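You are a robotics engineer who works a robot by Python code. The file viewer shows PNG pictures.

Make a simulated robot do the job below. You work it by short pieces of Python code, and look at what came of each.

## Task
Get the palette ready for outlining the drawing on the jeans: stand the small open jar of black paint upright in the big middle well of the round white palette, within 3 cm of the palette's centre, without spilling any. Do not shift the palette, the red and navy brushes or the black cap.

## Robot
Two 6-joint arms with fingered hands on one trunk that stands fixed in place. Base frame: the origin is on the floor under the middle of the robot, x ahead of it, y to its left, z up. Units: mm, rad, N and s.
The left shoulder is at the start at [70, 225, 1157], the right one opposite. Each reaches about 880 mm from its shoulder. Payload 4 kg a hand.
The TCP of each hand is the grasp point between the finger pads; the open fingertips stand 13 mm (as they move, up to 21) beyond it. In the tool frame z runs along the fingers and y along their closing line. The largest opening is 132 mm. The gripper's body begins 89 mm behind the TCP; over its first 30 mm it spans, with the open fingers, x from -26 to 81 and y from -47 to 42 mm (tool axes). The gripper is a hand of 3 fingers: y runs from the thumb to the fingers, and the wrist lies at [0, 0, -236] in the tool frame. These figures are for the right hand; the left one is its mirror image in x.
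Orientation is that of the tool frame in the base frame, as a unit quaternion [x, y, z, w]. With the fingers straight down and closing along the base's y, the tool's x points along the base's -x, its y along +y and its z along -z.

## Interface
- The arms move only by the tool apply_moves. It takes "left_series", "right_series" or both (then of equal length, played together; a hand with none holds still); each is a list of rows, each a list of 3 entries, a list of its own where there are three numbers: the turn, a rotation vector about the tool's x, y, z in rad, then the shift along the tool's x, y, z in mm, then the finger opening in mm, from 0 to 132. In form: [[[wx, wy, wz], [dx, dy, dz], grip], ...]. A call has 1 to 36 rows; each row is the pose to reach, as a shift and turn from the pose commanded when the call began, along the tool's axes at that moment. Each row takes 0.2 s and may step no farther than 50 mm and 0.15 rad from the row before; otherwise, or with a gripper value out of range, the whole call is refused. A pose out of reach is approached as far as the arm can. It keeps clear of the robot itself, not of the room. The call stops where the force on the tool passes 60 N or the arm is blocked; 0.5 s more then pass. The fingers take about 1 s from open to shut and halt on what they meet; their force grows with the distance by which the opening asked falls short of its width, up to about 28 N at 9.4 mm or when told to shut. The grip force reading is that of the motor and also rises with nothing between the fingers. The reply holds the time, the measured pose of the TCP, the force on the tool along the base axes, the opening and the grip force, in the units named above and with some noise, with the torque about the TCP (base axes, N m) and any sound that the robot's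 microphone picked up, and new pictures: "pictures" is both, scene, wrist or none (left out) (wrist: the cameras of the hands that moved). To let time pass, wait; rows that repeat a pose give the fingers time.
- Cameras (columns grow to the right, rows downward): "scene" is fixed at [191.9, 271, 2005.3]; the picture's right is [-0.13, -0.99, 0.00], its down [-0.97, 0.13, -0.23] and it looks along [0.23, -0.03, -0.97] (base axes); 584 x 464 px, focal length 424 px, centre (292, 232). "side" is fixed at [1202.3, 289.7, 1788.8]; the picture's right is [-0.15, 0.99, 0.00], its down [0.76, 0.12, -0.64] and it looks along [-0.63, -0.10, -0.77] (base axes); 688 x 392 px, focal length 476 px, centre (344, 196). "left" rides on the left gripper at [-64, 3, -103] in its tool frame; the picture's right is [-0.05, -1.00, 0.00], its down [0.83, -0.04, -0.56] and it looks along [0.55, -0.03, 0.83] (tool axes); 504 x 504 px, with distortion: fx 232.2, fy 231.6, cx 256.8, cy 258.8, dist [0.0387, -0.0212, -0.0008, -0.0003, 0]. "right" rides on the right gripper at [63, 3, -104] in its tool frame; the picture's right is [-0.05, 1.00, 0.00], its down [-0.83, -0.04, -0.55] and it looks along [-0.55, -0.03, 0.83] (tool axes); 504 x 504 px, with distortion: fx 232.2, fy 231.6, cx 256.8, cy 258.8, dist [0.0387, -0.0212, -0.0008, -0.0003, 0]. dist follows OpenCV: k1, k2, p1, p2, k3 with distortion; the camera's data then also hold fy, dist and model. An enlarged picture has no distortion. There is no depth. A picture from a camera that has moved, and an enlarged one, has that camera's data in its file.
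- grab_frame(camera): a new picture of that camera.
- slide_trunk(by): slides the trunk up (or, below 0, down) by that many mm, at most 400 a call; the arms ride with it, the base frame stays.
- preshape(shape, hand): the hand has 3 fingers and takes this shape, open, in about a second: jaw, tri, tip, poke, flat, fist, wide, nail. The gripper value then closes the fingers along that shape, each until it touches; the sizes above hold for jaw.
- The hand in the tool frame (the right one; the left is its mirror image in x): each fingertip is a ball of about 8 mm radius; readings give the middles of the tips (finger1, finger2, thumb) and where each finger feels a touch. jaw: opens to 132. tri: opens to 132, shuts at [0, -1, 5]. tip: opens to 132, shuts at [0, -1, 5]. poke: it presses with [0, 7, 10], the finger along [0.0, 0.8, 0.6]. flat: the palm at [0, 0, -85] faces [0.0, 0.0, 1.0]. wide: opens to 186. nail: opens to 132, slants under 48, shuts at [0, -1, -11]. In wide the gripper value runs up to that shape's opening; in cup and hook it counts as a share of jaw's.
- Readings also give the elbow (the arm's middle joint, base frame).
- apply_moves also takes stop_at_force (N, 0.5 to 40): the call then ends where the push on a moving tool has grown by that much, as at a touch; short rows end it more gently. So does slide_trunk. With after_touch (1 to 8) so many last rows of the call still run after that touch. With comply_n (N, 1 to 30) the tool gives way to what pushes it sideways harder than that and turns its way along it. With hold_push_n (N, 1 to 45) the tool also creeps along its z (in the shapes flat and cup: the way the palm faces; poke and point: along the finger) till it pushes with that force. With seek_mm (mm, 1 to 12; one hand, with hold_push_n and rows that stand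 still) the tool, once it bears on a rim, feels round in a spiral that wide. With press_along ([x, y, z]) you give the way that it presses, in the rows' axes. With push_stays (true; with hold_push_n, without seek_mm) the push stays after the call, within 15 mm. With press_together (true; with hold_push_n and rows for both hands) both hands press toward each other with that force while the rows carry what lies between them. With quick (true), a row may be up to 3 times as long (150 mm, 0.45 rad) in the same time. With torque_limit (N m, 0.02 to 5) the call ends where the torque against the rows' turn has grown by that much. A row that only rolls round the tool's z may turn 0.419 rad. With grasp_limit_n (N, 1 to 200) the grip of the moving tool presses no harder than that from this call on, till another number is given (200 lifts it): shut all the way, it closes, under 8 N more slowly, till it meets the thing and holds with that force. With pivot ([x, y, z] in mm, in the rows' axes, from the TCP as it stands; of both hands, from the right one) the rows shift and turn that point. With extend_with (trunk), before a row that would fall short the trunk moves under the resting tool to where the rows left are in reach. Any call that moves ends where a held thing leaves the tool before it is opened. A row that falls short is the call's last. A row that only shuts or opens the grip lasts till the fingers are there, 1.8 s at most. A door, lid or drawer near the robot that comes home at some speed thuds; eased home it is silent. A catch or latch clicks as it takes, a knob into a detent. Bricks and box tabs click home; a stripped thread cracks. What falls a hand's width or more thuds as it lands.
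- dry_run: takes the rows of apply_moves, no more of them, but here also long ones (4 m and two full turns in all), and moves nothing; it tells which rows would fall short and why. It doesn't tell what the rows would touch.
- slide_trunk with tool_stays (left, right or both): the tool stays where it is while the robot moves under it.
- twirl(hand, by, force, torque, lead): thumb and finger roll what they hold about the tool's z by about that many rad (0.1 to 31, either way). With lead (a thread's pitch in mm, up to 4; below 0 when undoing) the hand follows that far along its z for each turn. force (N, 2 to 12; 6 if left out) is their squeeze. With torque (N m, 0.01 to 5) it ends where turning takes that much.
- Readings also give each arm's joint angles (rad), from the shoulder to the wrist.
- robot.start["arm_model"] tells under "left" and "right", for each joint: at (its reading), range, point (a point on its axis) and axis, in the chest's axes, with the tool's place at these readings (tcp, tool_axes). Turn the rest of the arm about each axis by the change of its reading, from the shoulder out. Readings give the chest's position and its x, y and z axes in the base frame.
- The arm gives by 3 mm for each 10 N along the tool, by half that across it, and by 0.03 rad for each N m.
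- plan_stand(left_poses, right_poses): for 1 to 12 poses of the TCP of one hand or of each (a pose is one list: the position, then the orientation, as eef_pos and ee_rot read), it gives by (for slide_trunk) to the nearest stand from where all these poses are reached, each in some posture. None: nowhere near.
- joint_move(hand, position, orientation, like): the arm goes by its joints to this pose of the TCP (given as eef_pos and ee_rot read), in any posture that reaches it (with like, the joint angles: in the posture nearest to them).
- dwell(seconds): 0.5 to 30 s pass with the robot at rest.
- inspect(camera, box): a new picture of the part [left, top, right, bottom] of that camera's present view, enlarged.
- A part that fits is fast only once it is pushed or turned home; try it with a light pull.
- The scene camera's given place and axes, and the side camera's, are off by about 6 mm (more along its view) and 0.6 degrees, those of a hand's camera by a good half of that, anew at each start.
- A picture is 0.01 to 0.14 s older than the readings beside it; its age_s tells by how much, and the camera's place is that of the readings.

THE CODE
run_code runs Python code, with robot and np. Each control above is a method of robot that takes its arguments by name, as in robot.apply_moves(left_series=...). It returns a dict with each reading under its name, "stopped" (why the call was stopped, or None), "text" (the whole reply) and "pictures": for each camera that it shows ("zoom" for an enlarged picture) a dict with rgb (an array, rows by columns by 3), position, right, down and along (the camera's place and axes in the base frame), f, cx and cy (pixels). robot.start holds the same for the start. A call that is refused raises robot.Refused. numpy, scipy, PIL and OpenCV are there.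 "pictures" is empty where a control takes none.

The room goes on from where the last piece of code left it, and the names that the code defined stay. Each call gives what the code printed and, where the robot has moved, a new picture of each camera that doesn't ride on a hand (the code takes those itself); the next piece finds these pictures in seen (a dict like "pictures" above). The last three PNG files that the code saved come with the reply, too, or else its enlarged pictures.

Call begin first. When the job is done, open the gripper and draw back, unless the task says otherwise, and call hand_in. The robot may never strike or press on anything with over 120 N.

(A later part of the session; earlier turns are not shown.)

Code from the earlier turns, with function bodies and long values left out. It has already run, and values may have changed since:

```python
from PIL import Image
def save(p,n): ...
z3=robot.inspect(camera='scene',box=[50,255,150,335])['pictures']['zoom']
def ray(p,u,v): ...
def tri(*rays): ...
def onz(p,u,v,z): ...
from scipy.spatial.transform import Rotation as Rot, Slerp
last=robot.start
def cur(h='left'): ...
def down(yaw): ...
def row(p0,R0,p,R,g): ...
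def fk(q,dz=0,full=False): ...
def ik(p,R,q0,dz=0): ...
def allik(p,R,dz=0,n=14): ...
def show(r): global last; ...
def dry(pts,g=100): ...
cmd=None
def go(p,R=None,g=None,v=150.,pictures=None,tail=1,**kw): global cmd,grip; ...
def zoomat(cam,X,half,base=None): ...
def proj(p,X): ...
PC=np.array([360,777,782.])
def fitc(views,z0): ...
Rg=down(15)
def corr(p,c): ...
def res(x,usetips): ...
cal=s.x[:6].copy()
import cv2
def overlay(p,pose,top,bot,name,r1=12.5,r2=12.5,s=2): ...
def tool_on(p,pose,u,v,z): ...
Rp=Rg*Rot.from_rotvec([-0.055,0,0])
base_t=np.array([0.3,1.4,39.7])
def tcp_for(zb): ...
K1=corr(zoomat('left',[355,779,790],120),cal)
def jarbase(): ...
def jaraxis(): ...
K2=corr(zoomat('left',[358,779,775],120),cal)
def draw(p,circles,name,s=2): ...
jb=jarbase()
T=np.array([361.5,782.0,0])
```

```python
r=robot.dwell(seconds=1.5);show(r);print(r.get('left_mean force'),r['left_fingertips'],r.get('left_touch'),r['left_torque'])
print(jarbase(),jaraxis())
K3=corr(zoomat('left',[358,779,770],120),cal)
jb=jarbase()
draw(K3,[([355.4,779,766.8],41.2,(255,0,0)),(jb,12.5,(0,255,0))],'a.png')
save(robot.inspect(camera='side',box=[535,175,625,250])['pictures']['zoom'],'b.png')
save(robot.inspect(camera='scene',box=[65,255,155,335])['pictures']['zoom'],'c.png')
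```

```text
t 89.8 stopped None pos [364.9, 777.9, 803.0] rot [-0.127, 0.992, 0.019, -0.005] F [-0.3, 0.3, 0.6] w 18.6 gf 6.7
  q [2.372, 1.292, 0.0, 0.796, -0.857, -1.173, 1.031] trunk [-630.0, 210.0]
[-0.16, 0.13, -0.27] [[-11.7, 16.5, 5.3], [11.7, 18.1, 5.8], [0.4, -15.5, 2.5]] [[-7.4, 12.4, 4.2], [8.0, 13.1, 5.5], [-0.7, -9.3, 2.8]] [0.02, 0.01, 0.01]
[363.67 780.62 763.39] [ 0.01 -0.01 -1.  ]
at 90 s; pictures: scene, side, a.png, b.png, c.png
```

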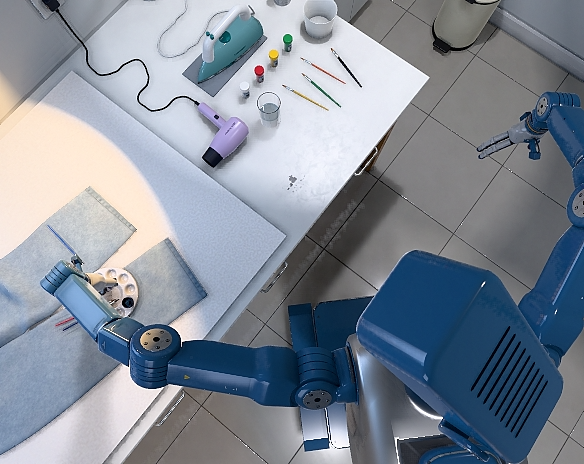

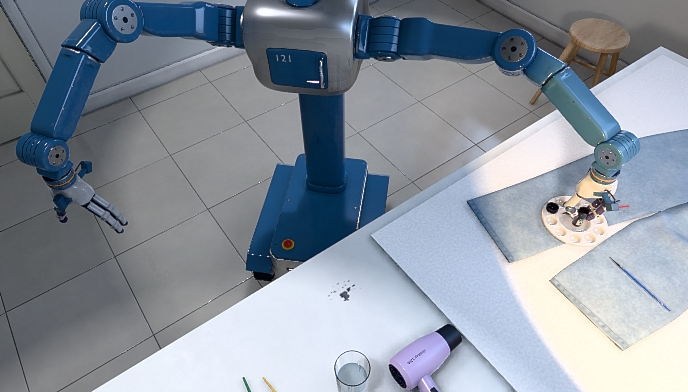

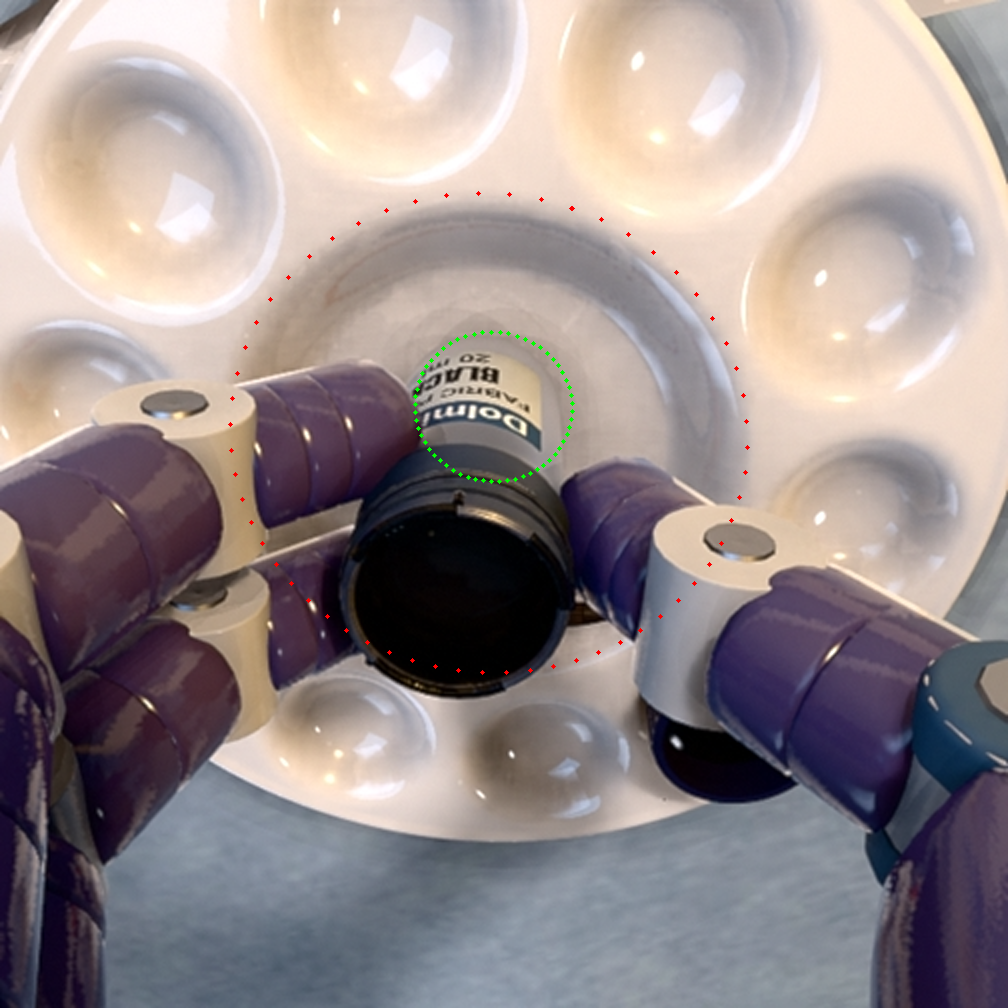

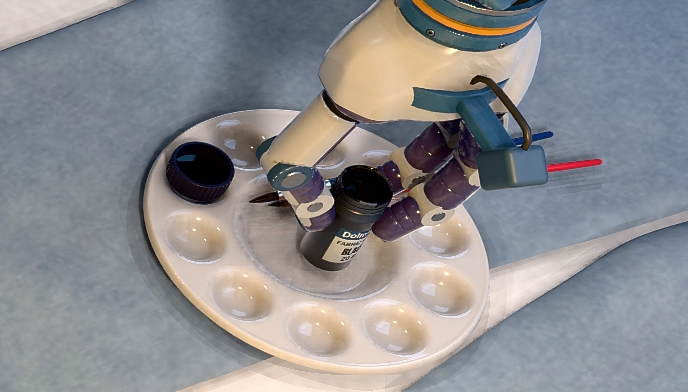

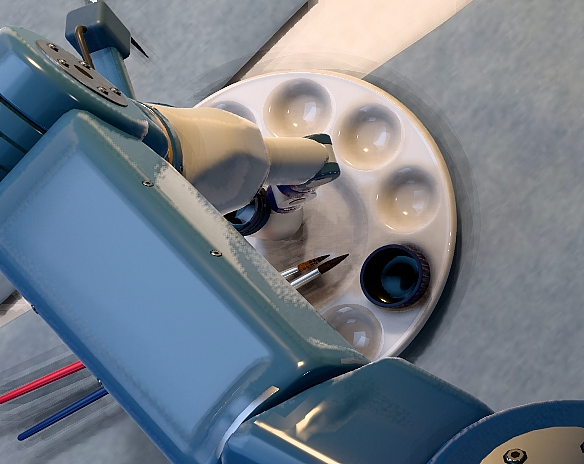

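```python
p0,R0=cur()
rows=[row(p0,R0,p0+[0,0,-0.6*k],R0,0) for k in range(1,25)]
r=robot.apply_moves(left_series=rows,stop_at_force=1.5);show(r);cmd=None
print(jarbase(),jaraxis())
r=robot.dwell(seconds=1);show(r);print(r.get('left_mean force'),r['left_fingertips'],r.get('left_touch'),r['left_torque'])
K3=corr(zoomat('left',[358,779,770],120),cal)
jb=jarbase();print(jb)
draw(K3,[([355.4,779,766.8],41.2,(255,0,0)),(jb,12.5,(0,255,0))],'a.png')
save(robot.inspect(camera='side',box=[535,175,625,250])['pictures']['zoom'],'b.png')
save(robot.inspect(camera='scene',box=[65,255,155,335])['pictures']['zoom'],'c.png')
```

```text
t 94.0 stopped stopped in row 18 (left hand): the force on the tool changed by as much as was asked; the commanded pose now lies on the row's line, as far along as the tool got pos [364.9, 777.8, 795.5] rot [-0.127, 0.992, 0.019, -0.005] F [0.0, -0.1, 1.1] w 18.6 gf 6.9
  q [2.314, 1.278, 0.0, 0.785, -0.799, -1.148, 1.014] trunk [-633.0, 207.0]
[363.67 780.52 755.89] [ 0.01 -0.01 -1.  ]
t 95.1 stopped None pos [365.0, 777.9, 795.4] rot [-0.127, 0.992, 0.019, -0.005] F [-0.8, -0.7, 0.2] w 18.6 gf 6.9
  q [2.314, 1.278, 0.0, 0.785, -0.799, -1.148, 1.014] trunk [-633.0, 207.0]
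[0.08, 0.03, 0.67] [[-11.7, 16.5, 5.3], [11.7, 18.1, 5.8], [0.3, -14.8, 2.7]] [[-8.6, 11.7, 4.3], [7.7, 12.5, 5.0], [0.1, -9.0, 4.3]] [0.02, 0.02, 0.02]
[363.77 780.62 755.79]
at 96 s; pictures: scene, side, a.png, b.png, c.png
```

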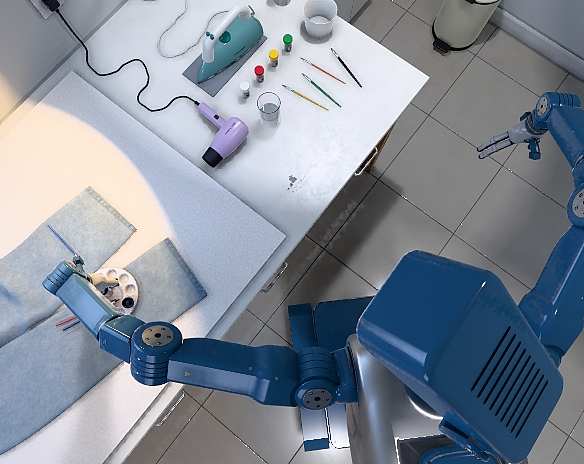

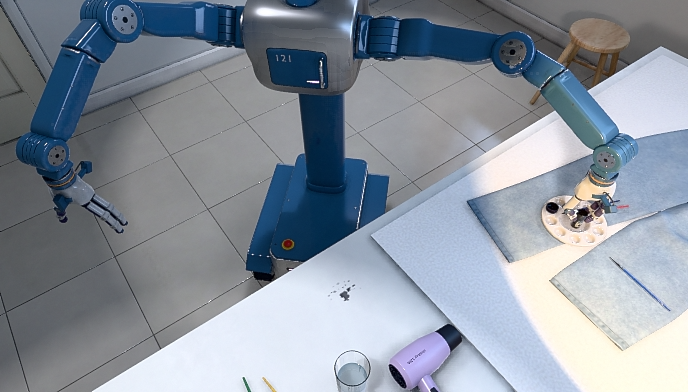

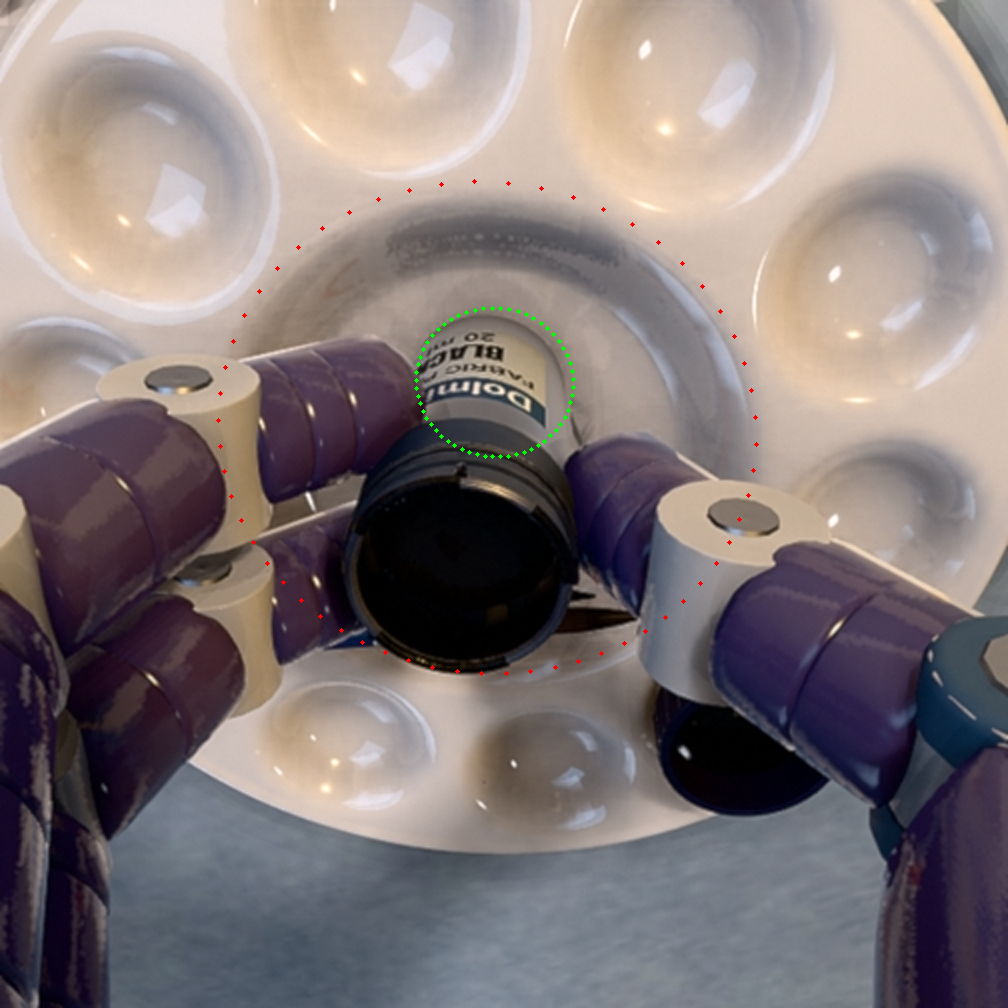

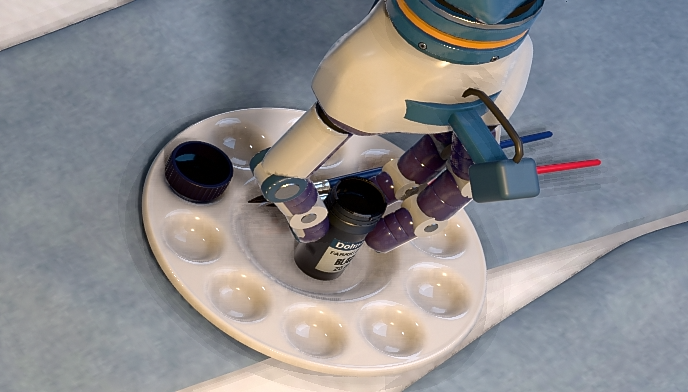

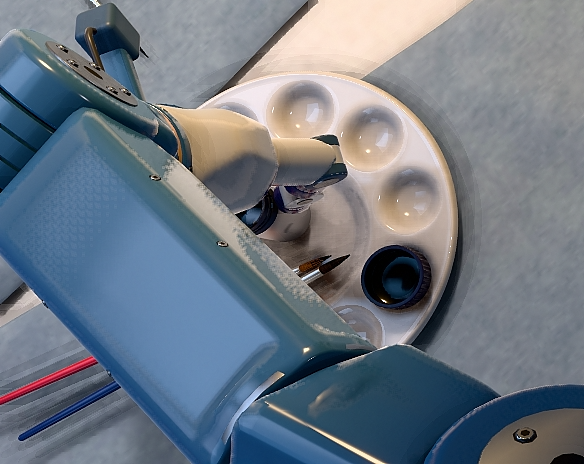

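```python
z=[[0,0,0],[0,0,0]]
r=robot.apply_moves(left_series=[z+[g] for g in (16,20,24,28,32,36,40,42,42,42)]);show(r);grip=42
print(r.get('left_mean force'),r['left_fingertips'],r.get('left_touch'))
print(r['text'][-300:])
K4=corr(zoomat('left',[358,779,770],120),cal);save(K4,'a.png')
save(robot.inspect(camera='side',box=[535,175,625,250])['pictures']['zoom'],'b.png')
```

```text
t 102.5 stopped None pos [364.9, 779.2, 795.5] rot [-0.127, 0.992, 0.019, -0.005] F [0.2, 0.5, -0.9] w 41.2 gf 0.0
  q [2.309, 1.278, 0.0, 0.782, -0.794, -1.147, 1.011] trunk [-633.0, 207.0]
[0.08, -0.04, 0.36] [[-12.0, 28.9, 5.7], [12.2, 28.2, 6.0], [0.1, -29.2, 3.0]] None
.424, 0.0, 1.147, -0.284, -1.042, -1.782]
right_elbow: [319.5, -354.5, 1258.4]
left joints allow a turn about the tool's z of: [4.014, -1.92]
trunk travel left (down, up): [-633.0, 207.0]
chest position: [21.4, 0.1, 1099.6]
chest axes: [[0.9998, 0.0, -0.0191], [0.0, 1.0, 0.0], [0.0191, 0.0, 0.9998]]
at 103 s; pictures: scene, side, a.png, b.png
```

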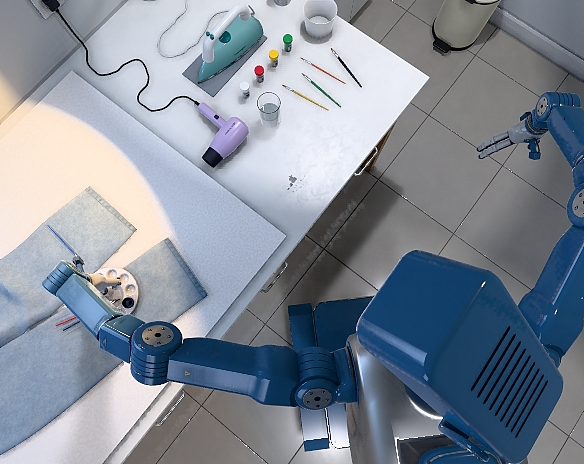

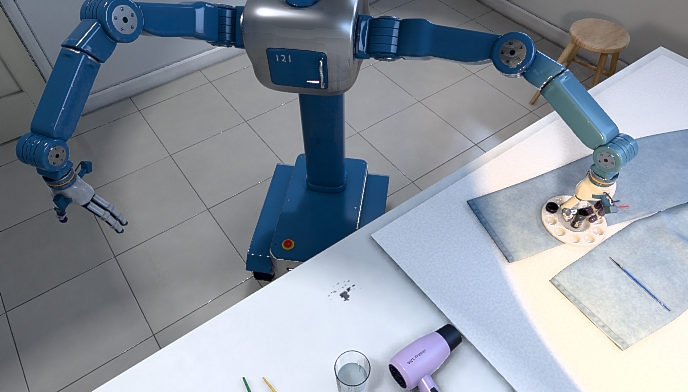

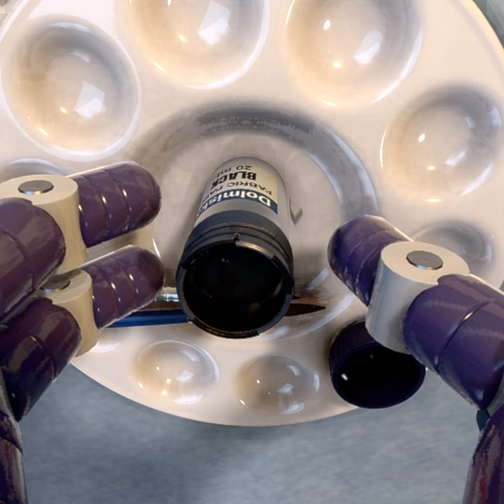

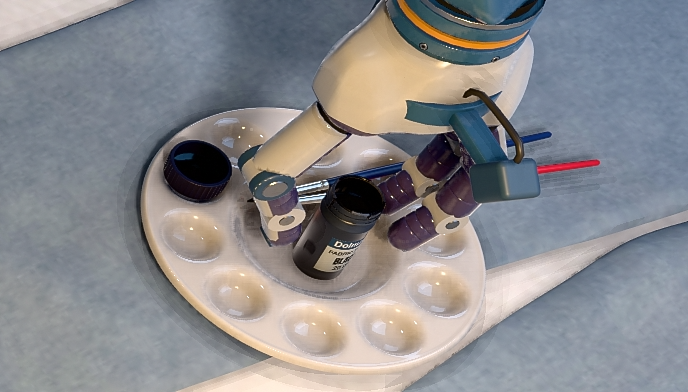

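```python
cmd=None
p0,R0=cur()
go(p0+[0,0,40],R0,v=20,tail=1)
go(cur()[0]+[0,0,45],v=60,tail=1)
go([385,775,885],down(15),g=132,v=60,tail=4)
L1=corr(zoomat('left',PC,100),cal);save(L1,'a.png')
go([500,470,930],down(15),v=150)
robot.dwell(seconds=3)
y1=robot.inspect(camera='side',box=[530,180,640,260])['pictures']['zoom'];save(y1,'b.png')
y3=robot.inspect(camera='scene',box=[50,255,150,335])['pictures']['zoom'];save(y3,'c.png')
```

```text
t 109.2 stopped None pos [365.5, 778.2, 835.2] rot [-0.127, 0.992, 0.019, -0.005] F [-0.1, -0.4, -0.6] w 41.2 gf 0.0
  q [2.531, 1.316, 0.0, 0.813, -0.993, -1.264, 1.072] trunk [-633.0, 207.0]
t 110.7 stopped None pos [365.0, 777.9, 879.8] rot [-0.13, 0.991, 0.019, -0.004] F [-0.4, 0.2, 0.0] w 41.2 gf 0.0
  q [2.719, 1.326, 0.0, 0.826, -1.134, -1.389, 1.105] trunk [-633.0, 207.0]
t 112.2 stopped None pos [385.4, 772.2, 884.1] rot [-0.132, 0.991, 0.002, 0.0] F [-0.6, 0.2, -0.3] w 131.4 gf 0.0
  q [2.477, 1.215, 0.0, 0.705, -0.84, -1.361, 1.018] trunk [-633.0, 207.0]
t 116.9 stopped None pos [500.8, 468.7, 926.2] rot [-0.133, 0.991, 0.006, 0.005] F [1.2, -0.3, 0.3] w 131.4 gf 0.1
  q [2.754, 0.827, 0.0, 1.653, -0.869, -1.103, 1.913] trunk [-633.0, 207.0]
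!! off ingertips: [[12.4, 73.6, 4.7], [-12.3, 74.0, 4.5], [0.0, -75.0, 3.5]]
right_joint angles: [2.232, 0.424, 0.0, 1.147, -0.284, -1.042, -1.782]
right_elbow: [320.8, -360.1, 1261.2]
left joints allow a turn about the tool's z of: [4.712, -1.047]
trunk travel left (down, up): [-633.0, 207.0]
chest position: [21.5, 0.1, 1099.6]
chest axes: [[0.9998, 0.0, -0.0192], [0.0, 1.0, 0.0], [0.0192, 0.0, 0.9998]]
at 120 s; pictures: scene, side, a.png, b.png, c.png
```

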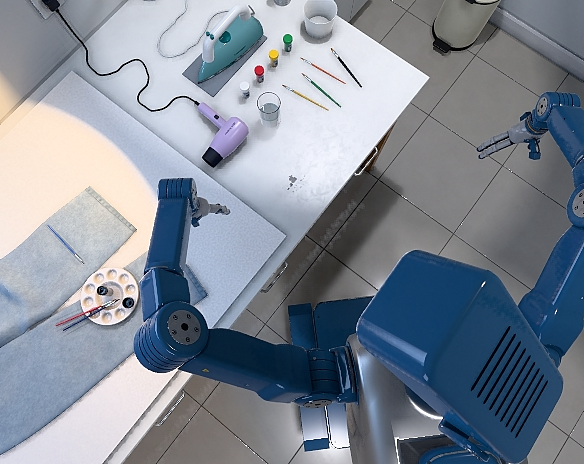

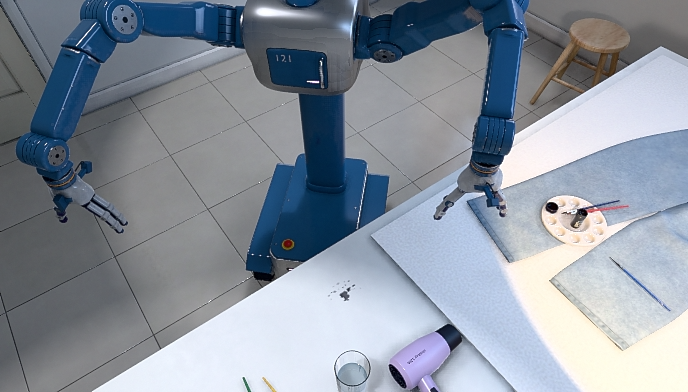

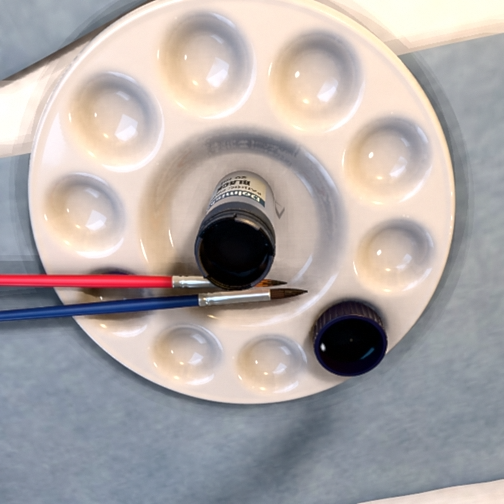

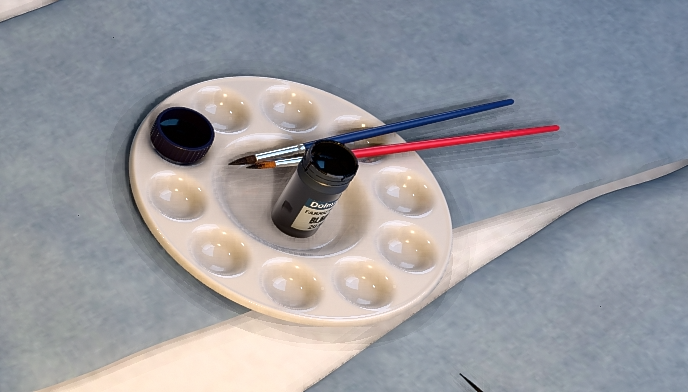

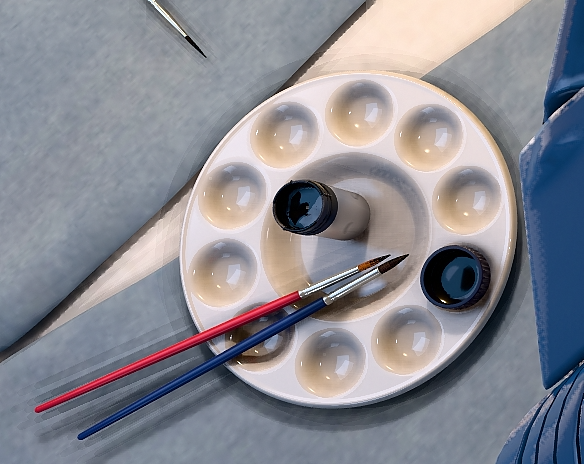

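```python
top,e=tri(ray(y1,333,160),ray(y3,302,207));bot,e2=tri(ray(y1,297,217),ray(y3,343,215));pc,e3=tri(ray(y1,292,197),ray(y3,348,237))
print(top,e,bot,e2,pc,e3)
print('off centre',np.linalg.norm((top-pc)[:2]),np.linalg.norm((bot-pc)[:2]),'lean',np.degrees(np.arctan2(np.linalg.norm((top-bot)[:2]),(top-bot)[2])))
def shift(a,b,box):
    l,t,r_,bt=box
    A=cv2.cvtColor(a['rgb'],cv2.COLOR_RGB2GRAY);B=cv2.cvtColor(b['rgb'],cv2.COLOR_RGB2GRAY)
    m=cv2.matchTemplate(B[t-12:bt+12,l-12:r_+12],A[t:bt,l:r_],cv2.TM_CCOEFF_NORMED)
    v,u=np.unravel_index(m.argmax(),m.shape);return (np.array([u,v])-12)*1330/a['f']
for nm,bx in (('wells top',(250,80,400,150)),('wells bottom',(300,320,420,400)),('red end',(20,385,70,420)),('navy end',(68,415,110,448)),('cap',(415,245,455,305)),('blue brush',(170,20,215,65))):
    print(nm,shift(z3,y3,bx),'mm')
y2=robot.inspect(camera='side',box=[290,260,370,315])['pictures']['zoom'];save(y2,'a.png')
```

```text
[370.23 778.16 828.04] [0.6, 0.6] [370.91 778.33 779.19] [0.2, 0.2] [359.48 775.95 781.49] [0.4, 0.4]
off centre 10.972898846867963 11.671661529009246 lean 0.8200951599875892
wells top [2.16 0.54] mm
wells bottom [1.08 0.54] mm
red end [ 1.62 -0.54] mm
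navy end [0.54 0.  ] mm
cap [1.08 0.54] mm
blue brush [0. 0.] mm
at 123 s; pictures: a.png
```

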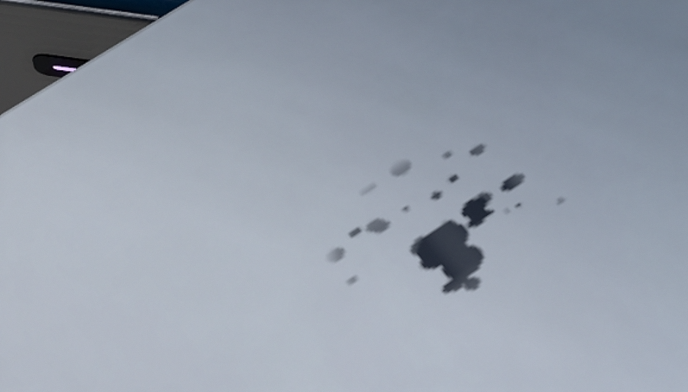

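Request:
hand_in()

```text
Handed in.
```

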